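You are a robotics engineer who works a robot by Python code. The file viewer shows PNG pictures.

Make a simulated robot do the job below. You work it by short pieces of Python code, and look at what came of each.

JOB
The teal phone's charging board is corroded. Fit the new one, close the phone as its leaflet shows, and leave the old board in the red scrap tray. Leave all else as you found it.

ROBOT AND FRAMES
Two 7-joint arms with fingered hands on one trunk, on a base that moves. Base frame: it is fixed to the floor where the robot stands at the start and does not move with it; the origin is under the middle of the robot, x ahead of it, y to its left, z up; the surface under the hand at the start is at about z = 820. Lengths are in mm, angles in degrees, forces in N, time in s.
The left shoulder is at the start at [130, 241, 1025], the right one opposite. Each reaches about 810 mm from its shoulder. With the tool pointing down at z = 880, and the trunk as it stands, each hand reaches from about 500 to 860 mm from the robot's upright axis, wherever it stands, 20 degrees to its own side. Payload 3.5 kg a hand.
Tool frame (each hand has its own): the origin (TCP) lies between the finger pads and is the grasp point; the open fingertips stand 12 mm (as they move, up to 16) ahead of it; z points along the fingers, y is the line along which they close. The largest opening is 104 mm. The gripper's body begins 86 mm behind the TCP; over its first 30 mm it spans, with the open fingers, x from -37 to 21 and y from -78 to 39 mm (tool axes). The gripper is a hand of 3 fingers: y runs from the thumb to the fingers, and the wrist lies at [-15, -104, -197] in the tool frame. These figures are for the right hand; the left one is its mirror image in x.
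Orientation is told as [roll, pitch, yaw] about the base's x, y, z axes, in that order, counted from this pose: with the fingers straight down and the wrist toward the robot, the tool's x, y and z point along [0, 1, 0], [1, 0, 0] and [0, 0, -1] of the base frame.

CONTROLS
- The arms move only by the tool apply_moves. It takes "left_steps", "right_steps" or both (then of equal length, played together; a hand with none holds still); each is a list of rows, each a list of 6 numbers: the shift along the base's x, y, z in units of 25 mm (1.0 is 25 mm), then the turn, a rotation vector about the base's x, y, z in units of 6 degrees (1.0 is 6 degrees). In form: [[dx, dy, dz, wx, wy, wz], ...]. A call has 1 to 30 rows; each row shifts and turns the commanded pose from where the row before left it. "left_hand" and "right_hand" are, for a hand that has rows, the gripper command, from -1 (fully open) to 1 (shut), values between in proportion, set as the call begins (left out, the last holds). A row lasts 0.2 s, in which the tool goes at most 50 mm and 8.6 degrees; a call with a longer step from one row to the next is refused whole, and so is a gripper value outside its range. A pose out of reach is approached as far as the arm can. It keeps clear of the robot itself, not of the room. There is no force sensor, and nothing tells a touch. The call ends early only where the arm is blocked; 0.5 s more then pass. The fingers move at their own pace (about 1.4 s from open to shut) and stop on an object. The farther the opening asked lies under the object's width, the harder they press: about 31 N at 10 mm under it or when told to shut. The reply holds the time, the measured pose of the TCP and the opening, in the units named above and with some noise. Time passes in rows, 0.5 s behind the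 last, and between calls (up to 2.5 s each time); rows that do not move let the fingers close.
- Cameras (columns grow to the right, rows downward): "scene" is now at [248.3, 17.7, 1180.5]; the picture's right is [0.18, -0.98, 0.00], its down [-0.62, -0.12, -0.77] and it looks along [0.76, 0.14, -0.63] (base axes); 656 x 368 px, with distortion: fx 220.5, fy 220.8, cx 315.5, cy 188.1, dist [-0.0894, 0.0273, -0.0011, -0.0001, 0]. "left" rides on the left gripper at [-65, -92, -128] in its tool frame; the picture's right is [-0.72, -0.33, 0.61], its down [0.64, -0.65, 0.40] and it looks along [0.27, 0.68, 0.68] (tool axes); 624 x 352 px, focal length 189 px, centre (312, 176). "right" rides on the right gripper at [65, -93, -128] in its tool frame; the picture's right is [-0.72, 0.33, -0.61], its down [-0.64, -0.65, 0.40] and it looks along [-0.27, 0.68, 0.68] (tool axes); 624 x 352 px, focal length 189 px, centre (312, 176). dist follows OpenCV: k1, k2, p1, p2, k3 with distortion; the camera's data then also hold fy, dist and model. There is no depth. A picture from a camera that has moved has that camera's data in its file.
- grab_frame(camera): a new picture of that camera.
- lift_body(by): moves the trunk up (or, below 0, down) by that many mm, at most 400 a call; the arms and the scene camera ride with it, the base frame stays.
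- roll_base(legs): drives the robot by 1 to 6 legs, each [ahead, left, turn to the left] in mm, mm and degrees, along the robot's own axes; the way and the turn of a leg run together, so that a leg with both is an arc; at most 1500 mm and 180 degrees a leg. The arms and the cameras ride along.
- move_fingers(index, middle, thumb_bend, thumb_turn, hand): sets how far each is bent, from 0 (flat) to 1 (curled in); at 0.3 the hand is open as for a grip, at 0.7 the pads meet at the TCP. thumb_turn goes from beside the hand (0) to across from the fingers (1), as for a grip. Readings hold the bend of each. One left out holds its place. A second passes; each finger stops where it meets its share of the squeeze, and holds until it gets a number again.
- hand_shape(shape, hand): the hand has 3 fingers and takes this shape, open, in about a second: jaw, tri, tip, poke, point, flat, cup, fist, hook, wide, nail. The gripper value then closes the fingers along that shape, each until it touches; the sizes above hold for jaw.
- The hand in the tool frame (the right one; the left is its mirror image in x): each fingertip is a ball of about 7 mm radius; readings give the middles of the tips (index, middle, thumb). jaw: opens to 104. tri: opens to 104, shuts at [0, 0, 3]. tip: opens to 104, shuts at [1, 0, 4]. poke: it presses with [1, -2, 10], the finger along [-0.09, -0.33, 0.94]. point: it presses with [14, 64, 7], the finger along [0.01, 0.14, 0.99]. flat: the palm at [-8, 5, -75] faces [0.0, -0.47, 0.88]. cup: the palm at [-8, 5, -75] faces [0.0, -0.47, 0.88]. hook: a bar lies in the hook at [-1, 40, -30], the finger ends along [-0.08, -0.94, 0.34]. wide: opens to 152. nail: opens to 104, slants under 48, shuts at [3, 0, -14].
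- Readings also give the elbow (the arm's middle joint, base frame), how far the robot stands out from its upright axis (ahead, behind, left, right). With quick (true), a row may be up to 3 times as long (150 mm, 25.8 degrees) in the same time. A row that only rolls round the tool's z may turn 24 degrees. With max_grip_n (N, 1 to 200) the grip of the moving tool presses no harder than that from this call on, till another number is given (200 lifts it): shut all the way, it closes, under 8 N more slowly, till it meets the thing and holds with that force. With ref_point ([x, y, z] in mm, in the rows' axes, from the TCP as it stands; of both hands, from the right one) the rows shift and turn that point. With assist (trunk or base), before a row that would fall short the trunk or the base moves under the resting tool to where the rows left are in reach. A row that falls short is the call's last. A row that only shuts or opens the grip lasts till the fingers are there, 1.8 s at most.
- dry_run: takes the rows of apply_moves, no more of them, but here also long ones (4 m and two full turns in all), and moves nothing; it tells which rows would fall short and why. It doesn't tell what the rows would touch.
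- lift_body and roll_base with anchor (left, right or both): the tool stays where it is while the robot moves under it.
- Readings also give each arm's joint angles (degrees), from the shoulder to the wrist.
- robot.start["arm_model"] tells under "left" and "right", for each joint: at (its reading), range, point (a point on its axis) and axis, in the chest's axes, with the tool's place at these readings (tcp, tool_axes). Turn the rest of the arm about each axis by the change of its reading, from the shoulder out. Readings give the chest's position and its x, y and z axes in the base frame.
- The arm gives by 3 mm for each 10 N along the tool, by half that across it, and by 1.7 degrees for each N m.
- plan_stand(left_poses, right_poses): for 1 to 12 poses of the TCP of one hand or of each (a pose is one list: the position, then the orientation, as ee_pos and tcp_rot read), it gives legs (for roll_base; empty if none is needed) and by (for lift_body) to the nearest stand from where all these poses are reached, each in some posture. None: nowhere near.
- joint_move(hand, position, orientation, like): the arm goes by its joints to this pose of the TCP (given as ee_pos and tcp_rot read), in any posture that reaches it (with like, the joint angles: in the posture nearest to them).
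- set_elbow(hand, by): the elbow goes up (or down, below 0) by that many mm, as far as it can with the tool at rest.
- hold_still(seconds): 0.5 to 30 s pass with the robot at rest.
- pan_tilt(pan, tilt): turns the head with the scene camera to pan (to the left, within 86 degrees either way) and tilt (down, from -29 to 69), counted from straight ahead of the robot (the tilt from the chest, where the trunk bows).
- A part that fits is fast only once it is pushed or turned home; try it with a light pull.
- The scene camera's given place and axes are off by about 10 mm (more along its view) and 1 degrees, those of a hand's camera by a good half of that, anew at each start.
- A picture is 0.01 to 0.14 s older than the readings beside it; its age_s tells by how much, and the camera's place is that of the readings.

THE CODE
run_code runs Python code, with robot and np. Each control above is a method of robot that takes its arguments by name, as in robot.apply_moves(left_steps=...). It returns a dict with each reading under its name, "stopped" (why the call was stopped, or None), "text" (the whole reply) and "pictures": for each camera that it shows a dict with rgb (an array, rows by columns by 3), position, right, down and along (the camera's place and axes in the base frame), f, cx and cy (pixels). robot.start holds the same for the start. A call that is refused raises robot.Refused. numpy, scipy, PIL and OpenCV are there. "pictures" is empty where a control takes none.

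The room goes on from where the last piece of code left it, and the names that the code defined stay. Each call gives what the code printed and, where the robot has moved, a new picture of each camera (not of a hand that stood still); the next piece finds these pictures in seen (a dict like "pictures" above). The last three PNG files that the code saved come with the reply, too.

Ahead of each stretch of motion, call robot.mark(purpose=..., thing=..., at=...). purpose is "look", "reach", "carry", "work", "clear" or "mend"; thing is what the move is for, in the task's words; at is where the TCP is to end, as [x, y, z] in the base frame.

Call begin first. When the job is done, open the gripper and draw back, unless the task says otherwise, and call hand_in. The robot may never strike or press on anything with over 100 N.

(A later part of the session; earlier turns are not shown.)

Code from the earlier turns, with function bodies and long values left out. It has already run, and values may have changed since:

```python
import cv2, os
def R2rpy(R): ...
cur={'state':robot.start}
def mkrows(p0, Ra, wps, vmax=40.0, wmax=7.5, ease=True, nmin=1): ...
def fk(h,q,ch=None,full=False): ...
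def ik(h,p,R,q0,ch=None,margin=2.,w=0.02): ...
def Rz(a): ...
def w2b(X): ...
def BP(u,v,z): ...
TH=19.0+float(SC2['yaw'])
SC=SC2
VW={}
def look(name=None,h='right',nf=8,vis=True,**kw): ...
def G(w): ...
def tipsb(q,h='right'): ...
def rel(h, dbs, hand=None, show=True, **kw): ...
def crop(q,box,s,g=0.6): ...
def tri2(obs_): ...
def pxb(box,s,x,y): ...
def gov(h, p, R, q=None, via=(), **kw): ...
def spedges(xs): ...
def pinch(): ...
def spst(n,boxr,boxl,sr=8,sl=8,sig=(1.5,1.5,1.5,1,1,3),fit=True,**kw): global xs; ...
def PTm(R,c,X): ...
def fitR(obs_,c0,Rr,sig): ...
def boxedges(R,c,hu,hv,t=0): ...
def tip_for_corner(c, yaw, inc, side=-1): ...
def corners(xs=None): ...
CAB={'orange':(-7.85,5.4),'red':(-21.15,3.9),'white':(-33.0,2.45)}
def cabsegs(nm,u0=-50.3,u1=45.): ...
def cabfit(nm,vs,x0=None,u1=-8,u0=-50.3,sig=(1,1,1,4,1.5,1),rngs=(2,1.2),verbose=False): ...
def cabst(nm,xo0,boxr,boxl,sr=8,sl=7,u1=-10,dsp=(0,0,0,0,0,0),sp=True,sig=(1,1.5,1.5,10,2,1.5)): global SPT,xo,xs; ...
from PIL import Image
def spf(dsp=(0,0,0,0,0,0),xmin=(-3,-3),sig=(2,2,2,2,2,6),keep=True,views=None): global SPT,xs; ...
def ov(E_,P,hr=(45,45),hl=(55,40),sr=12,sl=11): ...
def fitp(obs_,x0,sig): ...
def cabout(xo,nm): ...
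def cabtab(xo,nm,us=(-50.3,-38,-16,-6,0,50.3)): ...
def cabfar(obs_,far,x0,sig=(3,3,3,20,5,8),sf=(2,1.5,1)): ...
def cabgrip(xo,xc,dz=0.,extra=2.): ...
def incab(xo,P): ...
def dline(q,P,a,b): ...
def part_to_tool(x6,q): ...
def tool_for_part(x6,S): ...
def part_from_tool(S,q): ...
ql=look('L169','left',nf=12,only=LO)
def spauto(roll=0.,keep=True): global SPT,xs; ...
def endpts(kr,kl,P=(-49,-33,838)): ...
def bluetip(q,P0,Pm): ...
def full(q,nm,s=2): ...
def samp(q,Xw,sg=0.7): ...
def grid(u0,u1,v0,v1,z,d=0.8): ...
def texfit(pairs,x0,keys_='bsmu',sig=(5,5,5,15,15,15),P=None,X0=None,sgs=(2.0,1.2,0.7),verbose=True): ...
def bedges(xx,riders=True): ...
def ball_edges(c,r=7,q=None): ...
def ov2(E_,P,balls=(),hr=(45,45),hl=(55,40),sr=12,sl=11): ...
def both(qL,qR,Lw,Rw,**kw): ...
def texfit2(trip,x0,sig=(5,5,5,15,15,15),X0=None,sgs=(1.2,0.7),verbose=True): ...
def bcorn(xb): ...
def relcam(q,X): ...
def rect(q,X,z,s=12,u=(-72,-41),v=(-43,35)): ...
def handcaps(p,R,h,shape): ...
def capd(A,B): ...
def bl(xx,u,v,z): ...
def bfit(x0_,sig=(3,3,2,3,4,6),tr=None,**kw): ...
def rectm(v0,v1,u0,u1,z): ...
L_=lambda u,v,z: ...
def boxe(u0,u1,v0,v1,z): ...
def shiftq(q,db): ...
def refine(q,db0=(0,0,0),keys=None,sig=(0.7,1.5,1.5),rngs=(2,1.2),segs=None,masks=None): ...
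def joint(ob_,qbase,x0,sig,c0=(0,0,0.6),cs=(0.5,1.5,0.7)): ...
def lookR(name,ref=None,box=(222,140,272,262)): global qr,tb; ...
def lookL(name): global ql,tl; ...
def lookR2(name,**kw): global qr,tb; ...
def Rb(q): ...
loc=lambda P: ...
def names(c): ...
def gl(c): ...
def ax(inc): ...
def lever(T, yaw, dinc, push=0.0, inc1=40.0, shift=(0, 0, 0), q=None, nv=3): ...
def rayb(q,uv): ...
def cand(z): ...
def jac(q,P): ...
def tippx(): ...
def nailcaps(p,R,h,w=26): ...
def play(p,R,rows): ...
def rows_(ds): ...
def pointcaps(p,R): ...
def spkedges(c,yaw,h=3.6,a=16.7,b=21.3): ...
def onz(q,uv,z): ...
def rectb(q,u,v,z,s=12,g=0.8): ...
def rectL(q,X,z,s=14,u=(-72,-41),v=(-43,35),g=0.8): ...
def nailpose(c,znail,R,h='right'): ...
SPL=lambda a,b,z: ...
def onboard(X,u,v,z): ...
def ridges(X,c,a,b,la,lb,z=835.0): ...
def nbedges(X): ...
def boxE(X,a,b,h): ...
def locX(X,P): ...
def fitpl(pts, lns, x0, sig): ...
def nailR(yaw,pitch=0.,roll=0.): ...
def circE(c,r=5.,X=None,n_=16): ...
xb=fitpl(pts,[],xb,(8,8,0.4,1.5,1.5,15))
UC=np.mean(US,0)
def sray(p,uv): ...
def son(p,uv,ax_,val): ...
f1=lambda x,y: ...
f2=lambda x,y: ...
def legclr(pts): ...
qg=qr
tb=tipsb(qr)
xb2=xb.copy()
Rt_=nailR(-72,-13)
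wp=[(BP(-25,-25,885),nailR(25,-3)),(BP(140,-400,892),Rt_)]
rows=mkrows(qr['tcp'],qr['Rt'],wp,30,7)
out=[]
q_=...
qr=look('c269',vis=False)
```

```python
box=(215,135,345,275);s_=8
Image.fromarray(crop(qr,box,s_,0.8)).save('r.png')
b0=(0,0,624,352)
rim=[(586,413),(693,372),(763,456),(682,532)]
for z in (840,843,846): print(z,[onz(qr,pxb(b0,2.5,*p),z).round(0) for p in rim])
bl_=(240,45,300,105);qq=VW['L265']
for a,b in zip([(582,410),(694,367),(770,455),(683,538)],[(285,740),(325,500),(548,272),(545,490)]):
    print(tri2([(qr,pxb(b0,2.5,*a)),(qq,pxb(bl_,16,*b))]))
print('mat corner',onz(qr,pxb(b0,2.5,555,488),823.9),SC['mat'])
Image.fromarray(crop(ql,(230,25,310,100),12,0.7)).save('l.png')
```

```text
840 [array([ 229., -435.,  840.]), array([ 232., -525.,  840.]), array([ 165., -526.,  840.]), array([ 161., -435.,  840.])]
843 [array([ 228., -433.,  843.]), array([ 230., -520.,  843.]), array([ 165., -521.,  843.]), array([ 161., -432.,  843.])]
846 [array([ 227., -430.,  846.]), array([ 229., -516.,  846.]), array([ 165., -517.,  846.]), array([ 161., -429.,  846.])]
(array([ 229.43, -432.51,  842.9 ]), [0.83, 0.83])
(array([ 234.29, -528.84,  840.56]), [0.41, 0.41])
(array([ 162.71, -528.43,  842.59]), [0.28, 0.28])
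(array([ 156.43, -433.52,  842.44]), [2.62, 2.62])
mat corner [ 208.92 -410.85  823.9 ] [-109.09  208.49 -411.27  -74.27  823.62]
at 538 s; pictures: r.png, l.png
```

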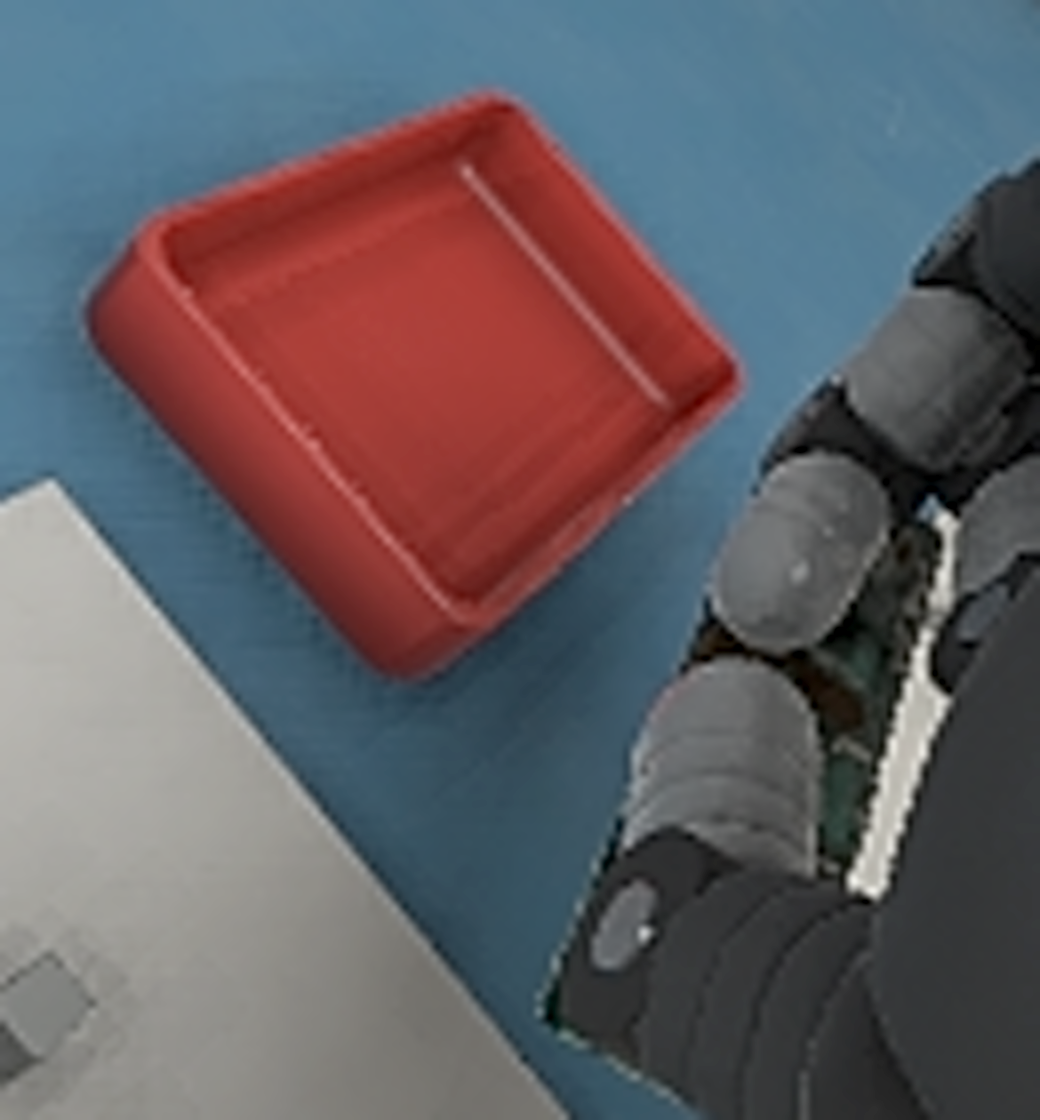

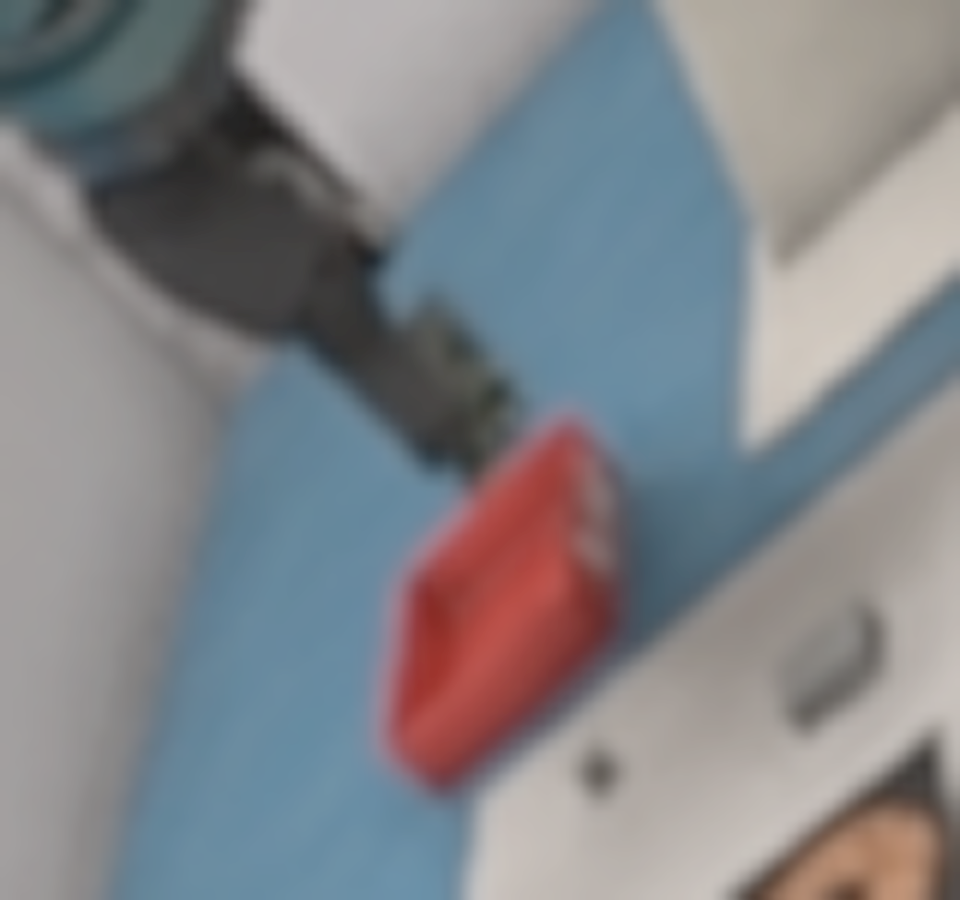

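```python
q0=np.array(cur['state']['right_joint angles'])
for yaw,pit in ((-72,-13),(-70,-10),(-68,-8),(-66,-8),(-70,-8)):
    R=nailR(yaw,pit);p=BP(195.5,-478,836)-R@np.array([-4.5,-2,-6.5])
    q,er=ik('right',p,R,q0);pts=w2b(fk('right',q,full=True)[2])
    c=w2b(p+np.array([(7,33,-7),(7,-37,-7),(-16.5,33,-3),(-16.5,-37,-3)])@R.T)
    rows=mkrows(qr['tcp'],qr['Rt'],[(p+[0,0,32],R),(p,R)],20,7)
    print(yaw,pit,round(er,1),q.round(0),round(legclr(pts)),w2b(p).round(1),c.round(0).tolist(),robot.dry_run(right_steps=rows)['text'][:150])
```

```text
-72 -13 1.4 [ 107.   17. -103.   12.   54.  -68.   76.] 111 [ 200.8 -479.9  830.1] [[217.0, -507.0, 844.0], [196.0, -442.0, 829.0], [195.0, -515.0, 840.0], [174.0, -450.0, 825.0]] every row is in reach
right fingertips at the last pose, as now bent (base frame): [[1003.0, -216.0, 844.0], [980.0, -207.0, 885.0], [990.0, -201.0, 8
-70 -10 2.0 [ 107.   18. -100.   12.   56.  -67.   72.] 102 [ 200.8 -479.4  829.9] [[218.0, -506.0, 843.0], [194.0, -442.0, 830.0], [196.0, -515.0, 839.0], [173.0, -450.0, 826.0]] right hand would fall short: row 6 (row 6: the arm is stretched; short by 4.0 mm and 0.0 degrees; the last pose is in reach with the trunk moved by -5
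-68 -8 2.0 [107.  19. -99.  12.  58. -66.  68.] 95 [ 200.8 -479.   829.8] [[219.0, -506.0, 841.0], [193.0, -441.0, 832.0], [198.0, -515.0, 837.0], [172.0, -451.0, 828.0]] right hand would fall short: row 6 (row 6: the arm is stretched; short by 4.0 mm and 0.0 degrees; the last pose is in reach with the trunk moved by -5
-66 -8 0.2 [ 108.   22. -100.   17.   58.  -66.   69.] 89 [ 200.8 -478.8  829.8] [[220.0, -505.0, 841.0], [192.0, -442.0, 832.0], [199.0, -515.0, 837.0], [171.0, -452.0, 828.0]] every row is in reach
right fingertips at the last pose, as now bent (base frame): [[1003.0, -216.0, 844.0], [982.0, -212.0, 886.0], [989.0, -202.0, 8
-70 -8 4.5 [107.  19. -99.  12.  57. -67.  70.] 97 [ 200.7 -479.2  829.8] [[218.0, -507.0, 841.0], [194.0, -441.0, 832.0], [196.0, -515.0, 837.0], [173.0, -450.0, 828.0]] right hand would fall short: row 6 (row 6: the arm is stretched; short by 8.0 mm and 0.0 degrees; the last pose is in reach with the trunk moved by -5
at 538 s; pictures: scene
```

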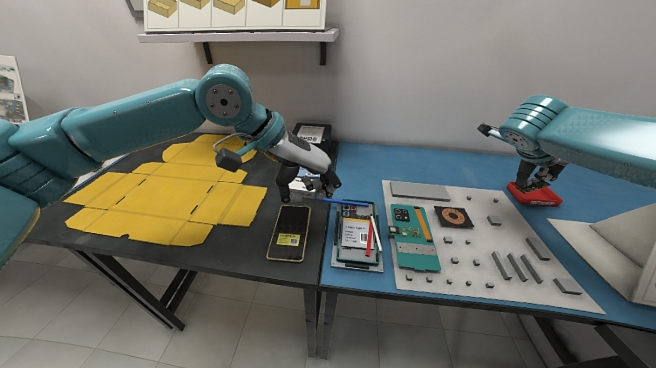

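```python
R=nailR(-67,-11);p=BP(199,-477,832.5)
r=gov('right',p,R,q=qr,via=[(p+[0,0,30],R)],vmax=22,wmax=7,mark=('carry','old charging board'))
qr=look('c270',vis=False)
Image.fromarray(crop(qr,(200,110,440,350),4.5,0.7)).save('r.png')
lookL('L270');Image.fromarray(crop(ql,(230,25,310,100),12,0.7)).save('l.png')
```

```text
t 539.7 [ 200.47 -473.58  829.6 ] [-0.1, -11.3, -48.0] w 3.4 [[3.3, 8.1, -13.0], [-8.6, -2.4, -57.2], [3.7, -11.9, -15.0]] [0.75, 1.0, 0.5, 1.0]
look c270 tcp(b) [ 201.2  -474.9   831.94] rpy [ -0.14 -11.26 -67.21] | cam [ 201.2  -474.9   831.94] | read [ 200.47 -473.58  829.6 ] d [0. 0. 0. 0. 0. 0.]
   lines 84 patches ['lab', 'lab2', 'scrNL', 'scrNR', 'tph_nr', 'blue', 'bLi', 'bmod', 'binp'] ph [ 0.17 -0.18  0.08] sd [0.24 0.25 0.37]
look L270 tcp(b) [ -5.6   95.06 913.95] rpy [ -0.06  -0.04 -69.77] | cam [ -5.88  97.34 914.13] | read [ -5.42  96.69 913.3 ] d [ 0.94 -2.06 -0.25 -0.05 -0.02  0.06]
at 540 s; pictures: scene, right, r.png, l.png
```

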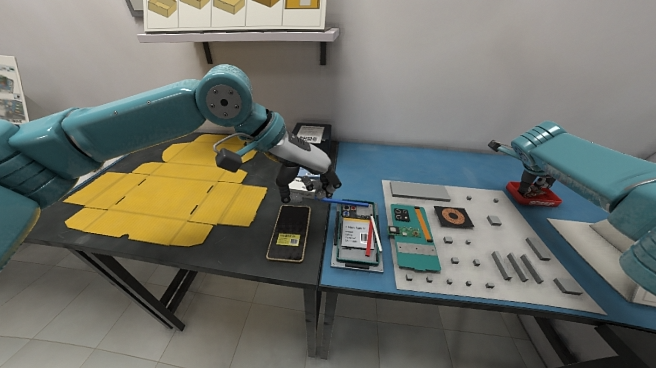

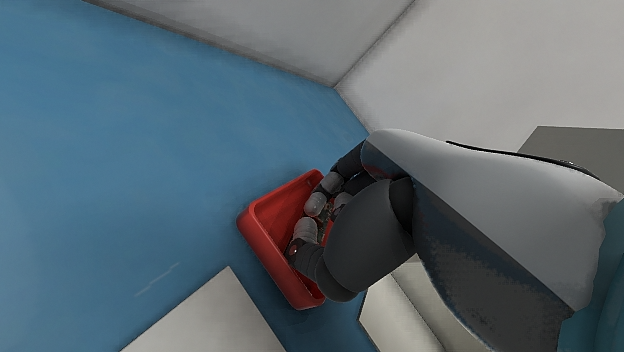

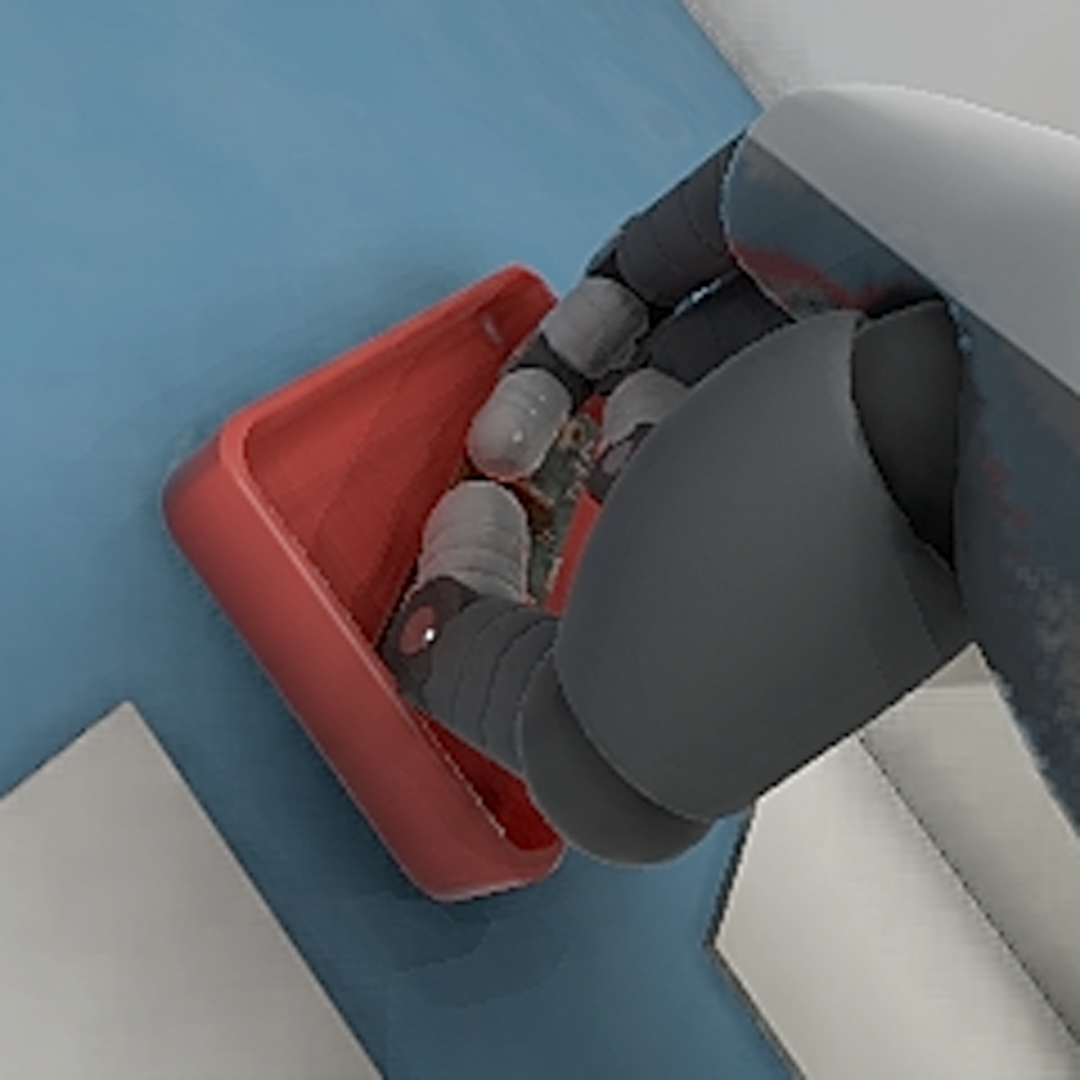

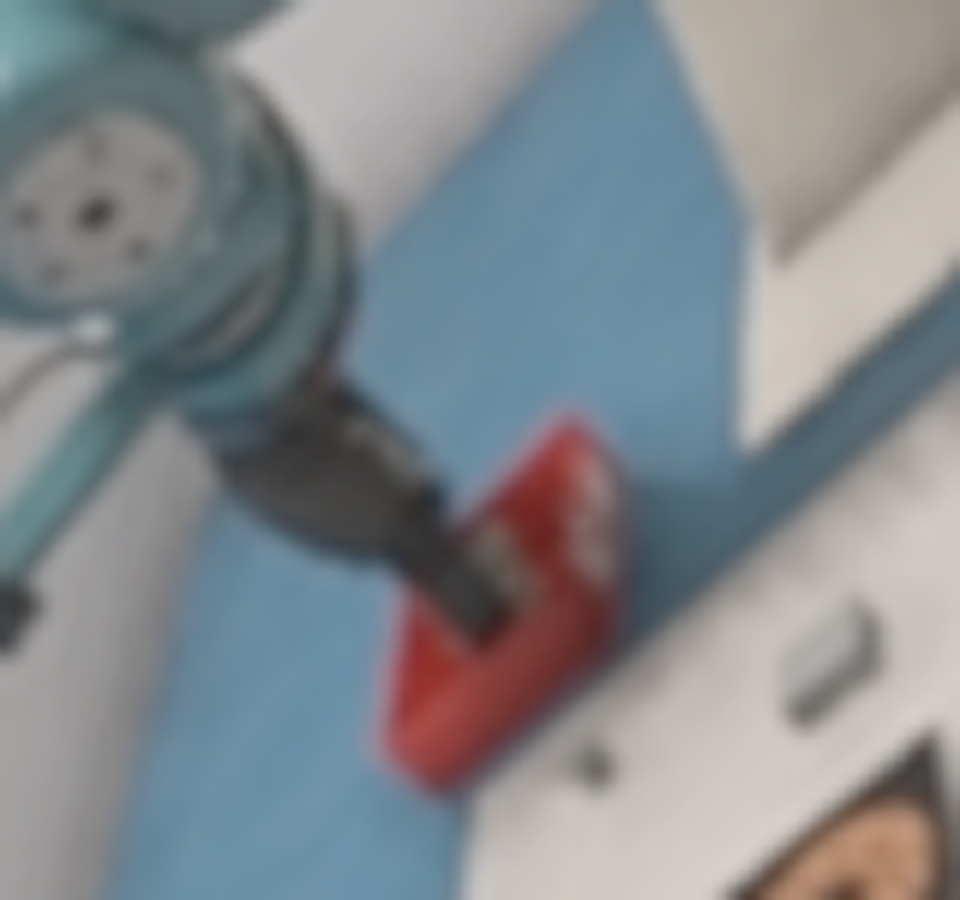

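```python
robot.mark(purpose='clear',thing='old charging board',at=[float(v) for v in BP(150,-405,892)])
rel('right',[(0,0,0)],hand=G(13))
r=gov('right',BP(150,-405,892),nailR(-62,-9),q=qr,via=[(qr['tcp']+Rz(TH)@np.array([-3,3,30]),qr['Rt'])],vmax=25,wmax=7)
qr=look('c271',vis=False)
Image.fromarray(crop(qr,(200,110,380,290),6,0.7)).save('r.png')
print(w2b(cur['state']['right_elbow']),cur['state']['right_joint angles'])
```

```text
t 541.0 stop None [ 200.37 -473.54  829.6 ] [-0.1, -11.3, -48.0] w 14.7 [[2.8, 12.2, -12.9], [-8.6, -2.4, -57.2], [2.4, -17.2, -15.3]]
t 542.6 [ 148.88 -403.23  892.3 ] [0.1, -8.9, -42.6] w 13.5 [[3.9, 14.1, -13.6], [-8.4, -3.7, -48.0], [3.6, -14.1, -15.7]] [0.73, 0.93, 0.5, 1.0]
look c271 tcp(b) [ 147.85 -403.43  891.35] rpy [  0.08  -8.78 -61.89] | cam [ 147.85 -403.43  891.35] | read [ 148.88 -403.23  892.3 ] d [0. 0. 0. 0. 0. 0.]
[-190.54 -388.18 1067.5 ] [119.5, 40.9, -101.2, 70.2, 53.6, -88.2, 88.9]
at 543 s; pictures: scene, right, r.png
```

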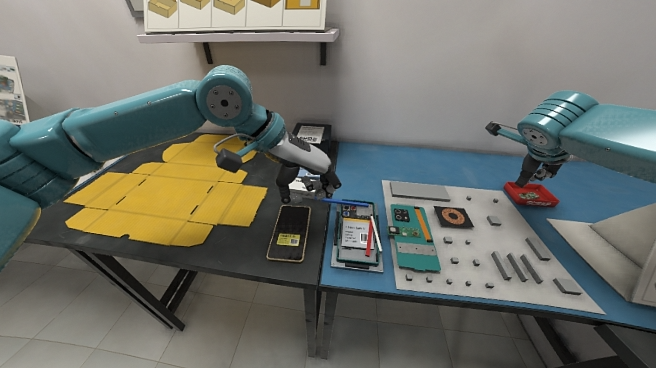

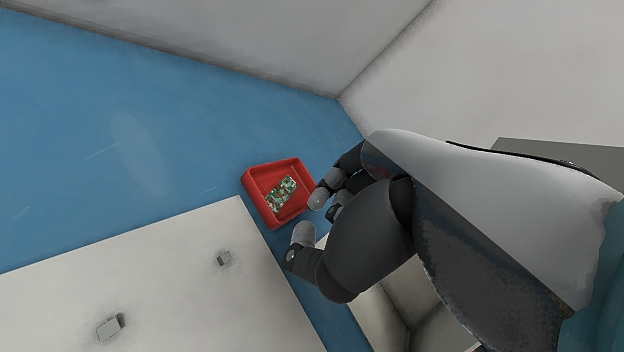

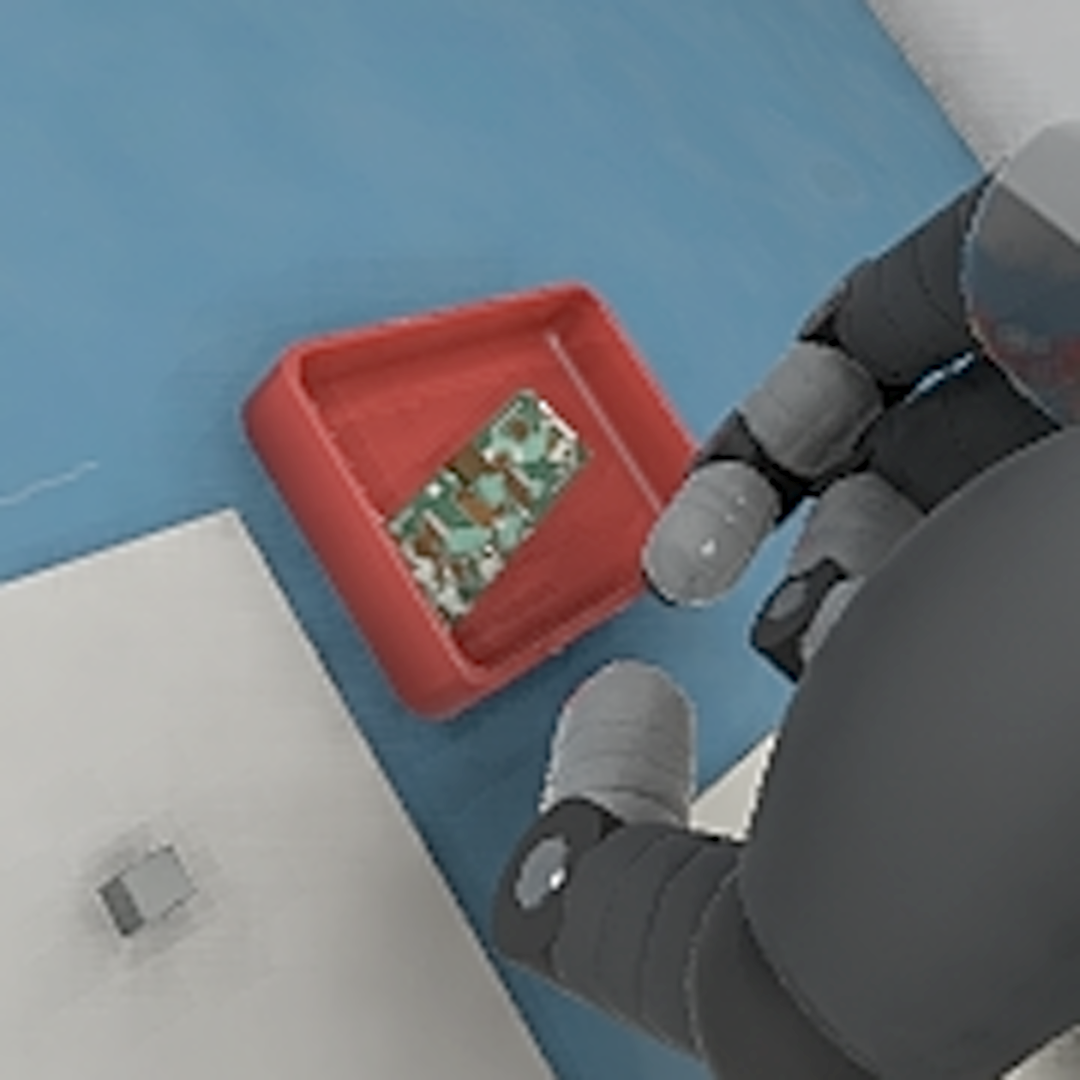

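```python
print(CAB)
for k,q in VW.items():
    if k[0]=='c' and k[1:].isdigit() and 95<=int(k[1:])<=200:
        s=q['state'];print(k,round(s['time_s']),w2b(q['tcp']).round(0),np.round(R2rpy(Rz(-TH)@q['Rt'])).astype(int),s['right_shape'],s['right_width'],end=' | ')
```

```text
{'orange': (-7.85, 5.4), 'red': (-21.15, 3.9), 'white': (-33.0, 2.45)}
c95 184 [ 64. -20. 846.] [21 -2 -1] nail 26.4 | c96 185 [-33.  -3. 845.] [ 0 -4  0] nail 43.4 | c97 187 [-21.  -1. 833.] [ 0 -4  0] nail 43.4 | c98 189 [-53.   3. 834.] [0 8 0] nail 25.5 | c99 190 [-56.   2. 832.] [0 7 0] nail 25.2 | c100 191 [-63.   3. 833.] [0 7 0] nail 27.9 | c101 192 [-62.   3. 834.] [0 7 0] nail 26.9 | c102 193 [-66.   4. 834.] [0 8 0] nail 25.0 | c103 195 [-42.  -5. 835.] [0 8 0] nail 25.2 | c104 196 [-34.  -3. 836.] [ 0 -4  0] nail 43.9 | c105 198 [-23.  -3. 833.] [ 0 -3  0] nail 43.9 | c106 201 [-61.  -4. 859.] [  0 -10   0] poke 0.0 | c107 202 [-58.  -7. 848.] [  0 -10   0] poke 0.0 | c108 207 [-56.   0. 860.] [ 0 10  0] tip 36.8 | c109 208 [-79.   3. 852.] [0 0 0] tip 74.4 | c110 210 [-91.   2. 848.] [0 0 0] tip 75.0 | c111 211 [-83.   4. 847.] [0 0 0] tip 76.1 | c112 212 [-92.   5. 845.] [0 0 0] tip 78.8 | c113 216 [-58.   3. 836.] [0 6 0] nail 30.2 | c114 220 [-57.   3. 831.] [0 6 0] nail 17.6 | c115 222 [-57.   4. 832.] [0 0 0] nail 16.2 | c116 224 [ -79. -222.  836.] [0 0 0] nail 19.4 | c117 226 [ -81. -224.  816.] [0 0 0] nail 19.7 | c118 228 [ -81. -225.  836.] [0 0 0] nail 4.9 | c119 231 [-23.  20. 843.] [0 0 0] nail 4.2 | c120 234 [-22.  19. 833.] [0 0 0] nail 20.2 | c121 238 [ -53. -150.  872.] [0 0 0] nail 20.3 | c122 240 [ -53. -150.  872.] [0 0 0] nail 20.3 | c123 243 [ -53. -150.  872.] [0 0 0] nail 20.3 | c124 244 [ -53. -150.  872.] [0 0 0] nail 20.3 | c125 247 [-71.  -1. 850.] [0 4 0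] nail 20.3 | c126 249 [-47. -10. 854.] [  1 -20 -24] nail 20.3 | c127 250 [-47. -10. 854.] [  0 -19 -24] nail 20.3 | c128 251 [-47. -10. 854.] [  1 -19 -24] nail 20.3 | c129 252 [-48. -10. 854.] [  0 -19 -24] nail 20.3 | c130 253 [-37. -11. 845.] [  0 -19 -24] nail 20.3 | c131 256 [-14. -11. 843.] [  1 -19 -24] nail 19.7 | c132 258 [-70. -14. 851.] [0 0 0] nail 24.5 | c133 258 [-70. -14. 852.] [0 0 0] nail 24.5 | c134 260 [-70. -14. 852.] [0 0 0] nail 24.5 | c135 261 [-70. -14. 852.] [0 0 0] nail 24.5 | c136 262 [-67. -11. 853.] [0 0 0] nail 24.5 | c137 263 [-68.  -8. 836.] [0 0 0] nail 24.5 | c138 266 [-68.  -8. 835.] [0 0 0] nail 0.0 | c139 268 [-68.  -9. 853.] [0 0 0] nail 0.0 | c140 270 [ -35. -126.  837.] [-1 12 -5] nail 0.0 | c141 273 [ -24. -126.  832.] [-1 12 -5] nail 22.0 | c142 276 [  2. -27. 849.] [ 0  0 90] nail 23.5 | c143 277 [  2. -27. 849.] [ 0  0 90] nail 23.5 | c144 278 [  2. -27. 849.] [ 0  0 90] nail 23.5 | c145 279 [  3. -27. 849.] [ 0  0 90] nail 23.5 | c146 280 [  3. -27. 849.] [ 0  0 90] nail 23.5 | c147 282 [  3. -27. 849.] [ 0  0 90] nail 23.5 | c148 284 [  1. -27. 833.] [ 0  0 90] nail 23.6 | c149 286 [ -1. -13. 841.] [ 0  0 90] nail 23.5 | c150 288 [ -4. -10. 834.] [ 0  0 90] nail 23.5 | c151 288 [ -3. -10. 834.] [ 0  0 90] nail 23.5 | c152 291 [ -4. -11. 833.] [ 0  0 90] nail 5.1 | c153 292 [ -4. -11. 833.] [ 0  0 90] nail 5.0 | c154 294 [ -7. -12. 850.] [ 0  0 90] nail 3.7 | c155 297 [-25. -19. 845.] [ 0  0 90] nail 23.0 | c156 299 [-10. -19. 867.] [ 0  0 98] jaw 95.7 | c157 301 [ -9. -20. 859.] [ 0  0 98] jaw 23.2 | c158 302 [ -9. -21. 849.] [  0   0 101] jaw 11.0 | c159 304 [ -9. -22. 848.] [  0   0 102] jaw 4.1 | c160 305 [-12. -22. 856.] [  0   0 102] jaw 0.2 | c161 308 [ -9. -21. 857.] [  0   0 100] jaw 11.7 | c162 310 [-11. -23. 852.]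 [  8 -13  99] jaw 11.8 | c163 315 [-11. -25. 852.] [  8 -13  99] jaw 5.9 | c164 318 [-12. -23. 849.] [  0  -2 105] jaw 9.0 | c165 321 [-12. -25. 849.] [  0   0 106] jaw 0.0 | c166 322 [-10. -27. 866.] [  0   0 106] jaw 0.0 | c167 324 [  47. -139.  850.] [ 2  0 90] jaw 0.0 | c168 326 [  44. -138.  847.] [ 1  0 90] jaw 11.5 | c169 330 [  3. -64. 845.] [ 0  0 90] jaw 3.8 | c170 331 [  6. -51. 855.] [ 0  0 90] jaw 3.7 | c171 332 [  5. -50. 855.] [ 0  0 90] jaw 3.7 | c172 334 [  5. -51. 852.] [ 0  0 90] jaw 3.7 | c173 336 [  6. -51. 852.] [ 0  0 90] jaw 3.2 | c174 337 [  5. -51. 853.] [ 0  0 90] jaw 2.9 | c175 338 [  5. -51. 852.] [ 0  0 90] jaw 4.3 | c176 339 [  5. -51. 852.] [ 0  0 90] jaw 4.4 | c177 341 [  5. -51. 852.] [ 0  0 90] jaw 3.7 | c178 342 [  5. -54. 860.] [ 0  0 90] jaw 3.8 | c179 343 [  5. -54. 859.] [ 0  0 90] jaw 3.8 | c180 344 [  5. -54. 859.] [ 0  0 90] jaw 3.8 | c181 345 [  5. -54. 859.] [ 0  0 90] jaw 3.8 | c182 348 [  5. -50. 851.] [ 0  0 90] jaw 4.0 | c183 349 [  5. -50. 851.] [ 0  0 90] jaw 5.3 | c184 350 [  6. -55. 861.] [ 0  0 90] jaw 4.8 | c185 353 [ -25. -105.  862.] [ 0  0 50] jaw 4.8 | c186 355 [ -25. -105.  862.] [ 0  0 50] jaw 4.8 | c187 357 [ -25. -105.  862.] [ 0  0 50] jaw 4.8 | c188 358 [ -25. -105.  862.] [ 0  0 50] jaw 4.8 | c189 358 [ -25. -106.  862.] [ 0  0 50] jaw 4.8 | c190 360 [ -25. -105.  862.] [ 0  0 50] jaw 4.8 | c191 364 [-65. -15. 861.] [ -8 -10  60] poke 0.2 | c192 366 [-64. -13. 850.] [ -8 -11  60] poke 0.2 | c193 367 [-64. -13. 849.] [ -8 -11  60] poke 0.2 | c194 369 [-63.  -4. 851.] [ -8 -11  60] poke 0.2 | c195 371 [-63.  -4. 851.] [ -8 -11  60] poke 0.2 | c196 372 [-56.  -4. 858.] [ -8 -11  60] poke 0.2 | c197 372 [-56.  -4. 858.] [ -8 -11  60] poke 0.2 | c198 377 [-27.  -4. 859.] [ -8 -11  60] poke 0.2 | c199 380 [-27.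  -4. 875.] [ -8 -11  60] poke 0.2 | c200 382 [-32. -10. 855.] [-28 -20  64] poke 0.2 |
at 543 s; pictures: none, as the robot has not moved
```

```python
def sheet(ks,box,s,cols,name,g=0.7):
    ims=[]
    for k in ks:
        im=np.ascontiguousarray(crop(VW[k],box,s,g));cv2.putText(im,k,(5,22),0,0.8,(255,255,0),2);ims.append(im)
    while len(ims)%cols: ims.append(np.zeros_like(ims[0]))
    Image.fromarray(np.vstack([np.hstack(ims[i:i+cols]) for i in range(0,len(ims),cols)])).save(name)
sheet(['c149','c150','c151','c152','c153','c154','c155','c166','c167'],(255,160,375,280),4.5,3,'a.png')
sheet(['c168','c169','c170','c172','c177','c178','c181','c184','c185'],(235,150,375,290),4,3,'b.png')
```

```text
at 543 s; pictures: a.png, b.png
```

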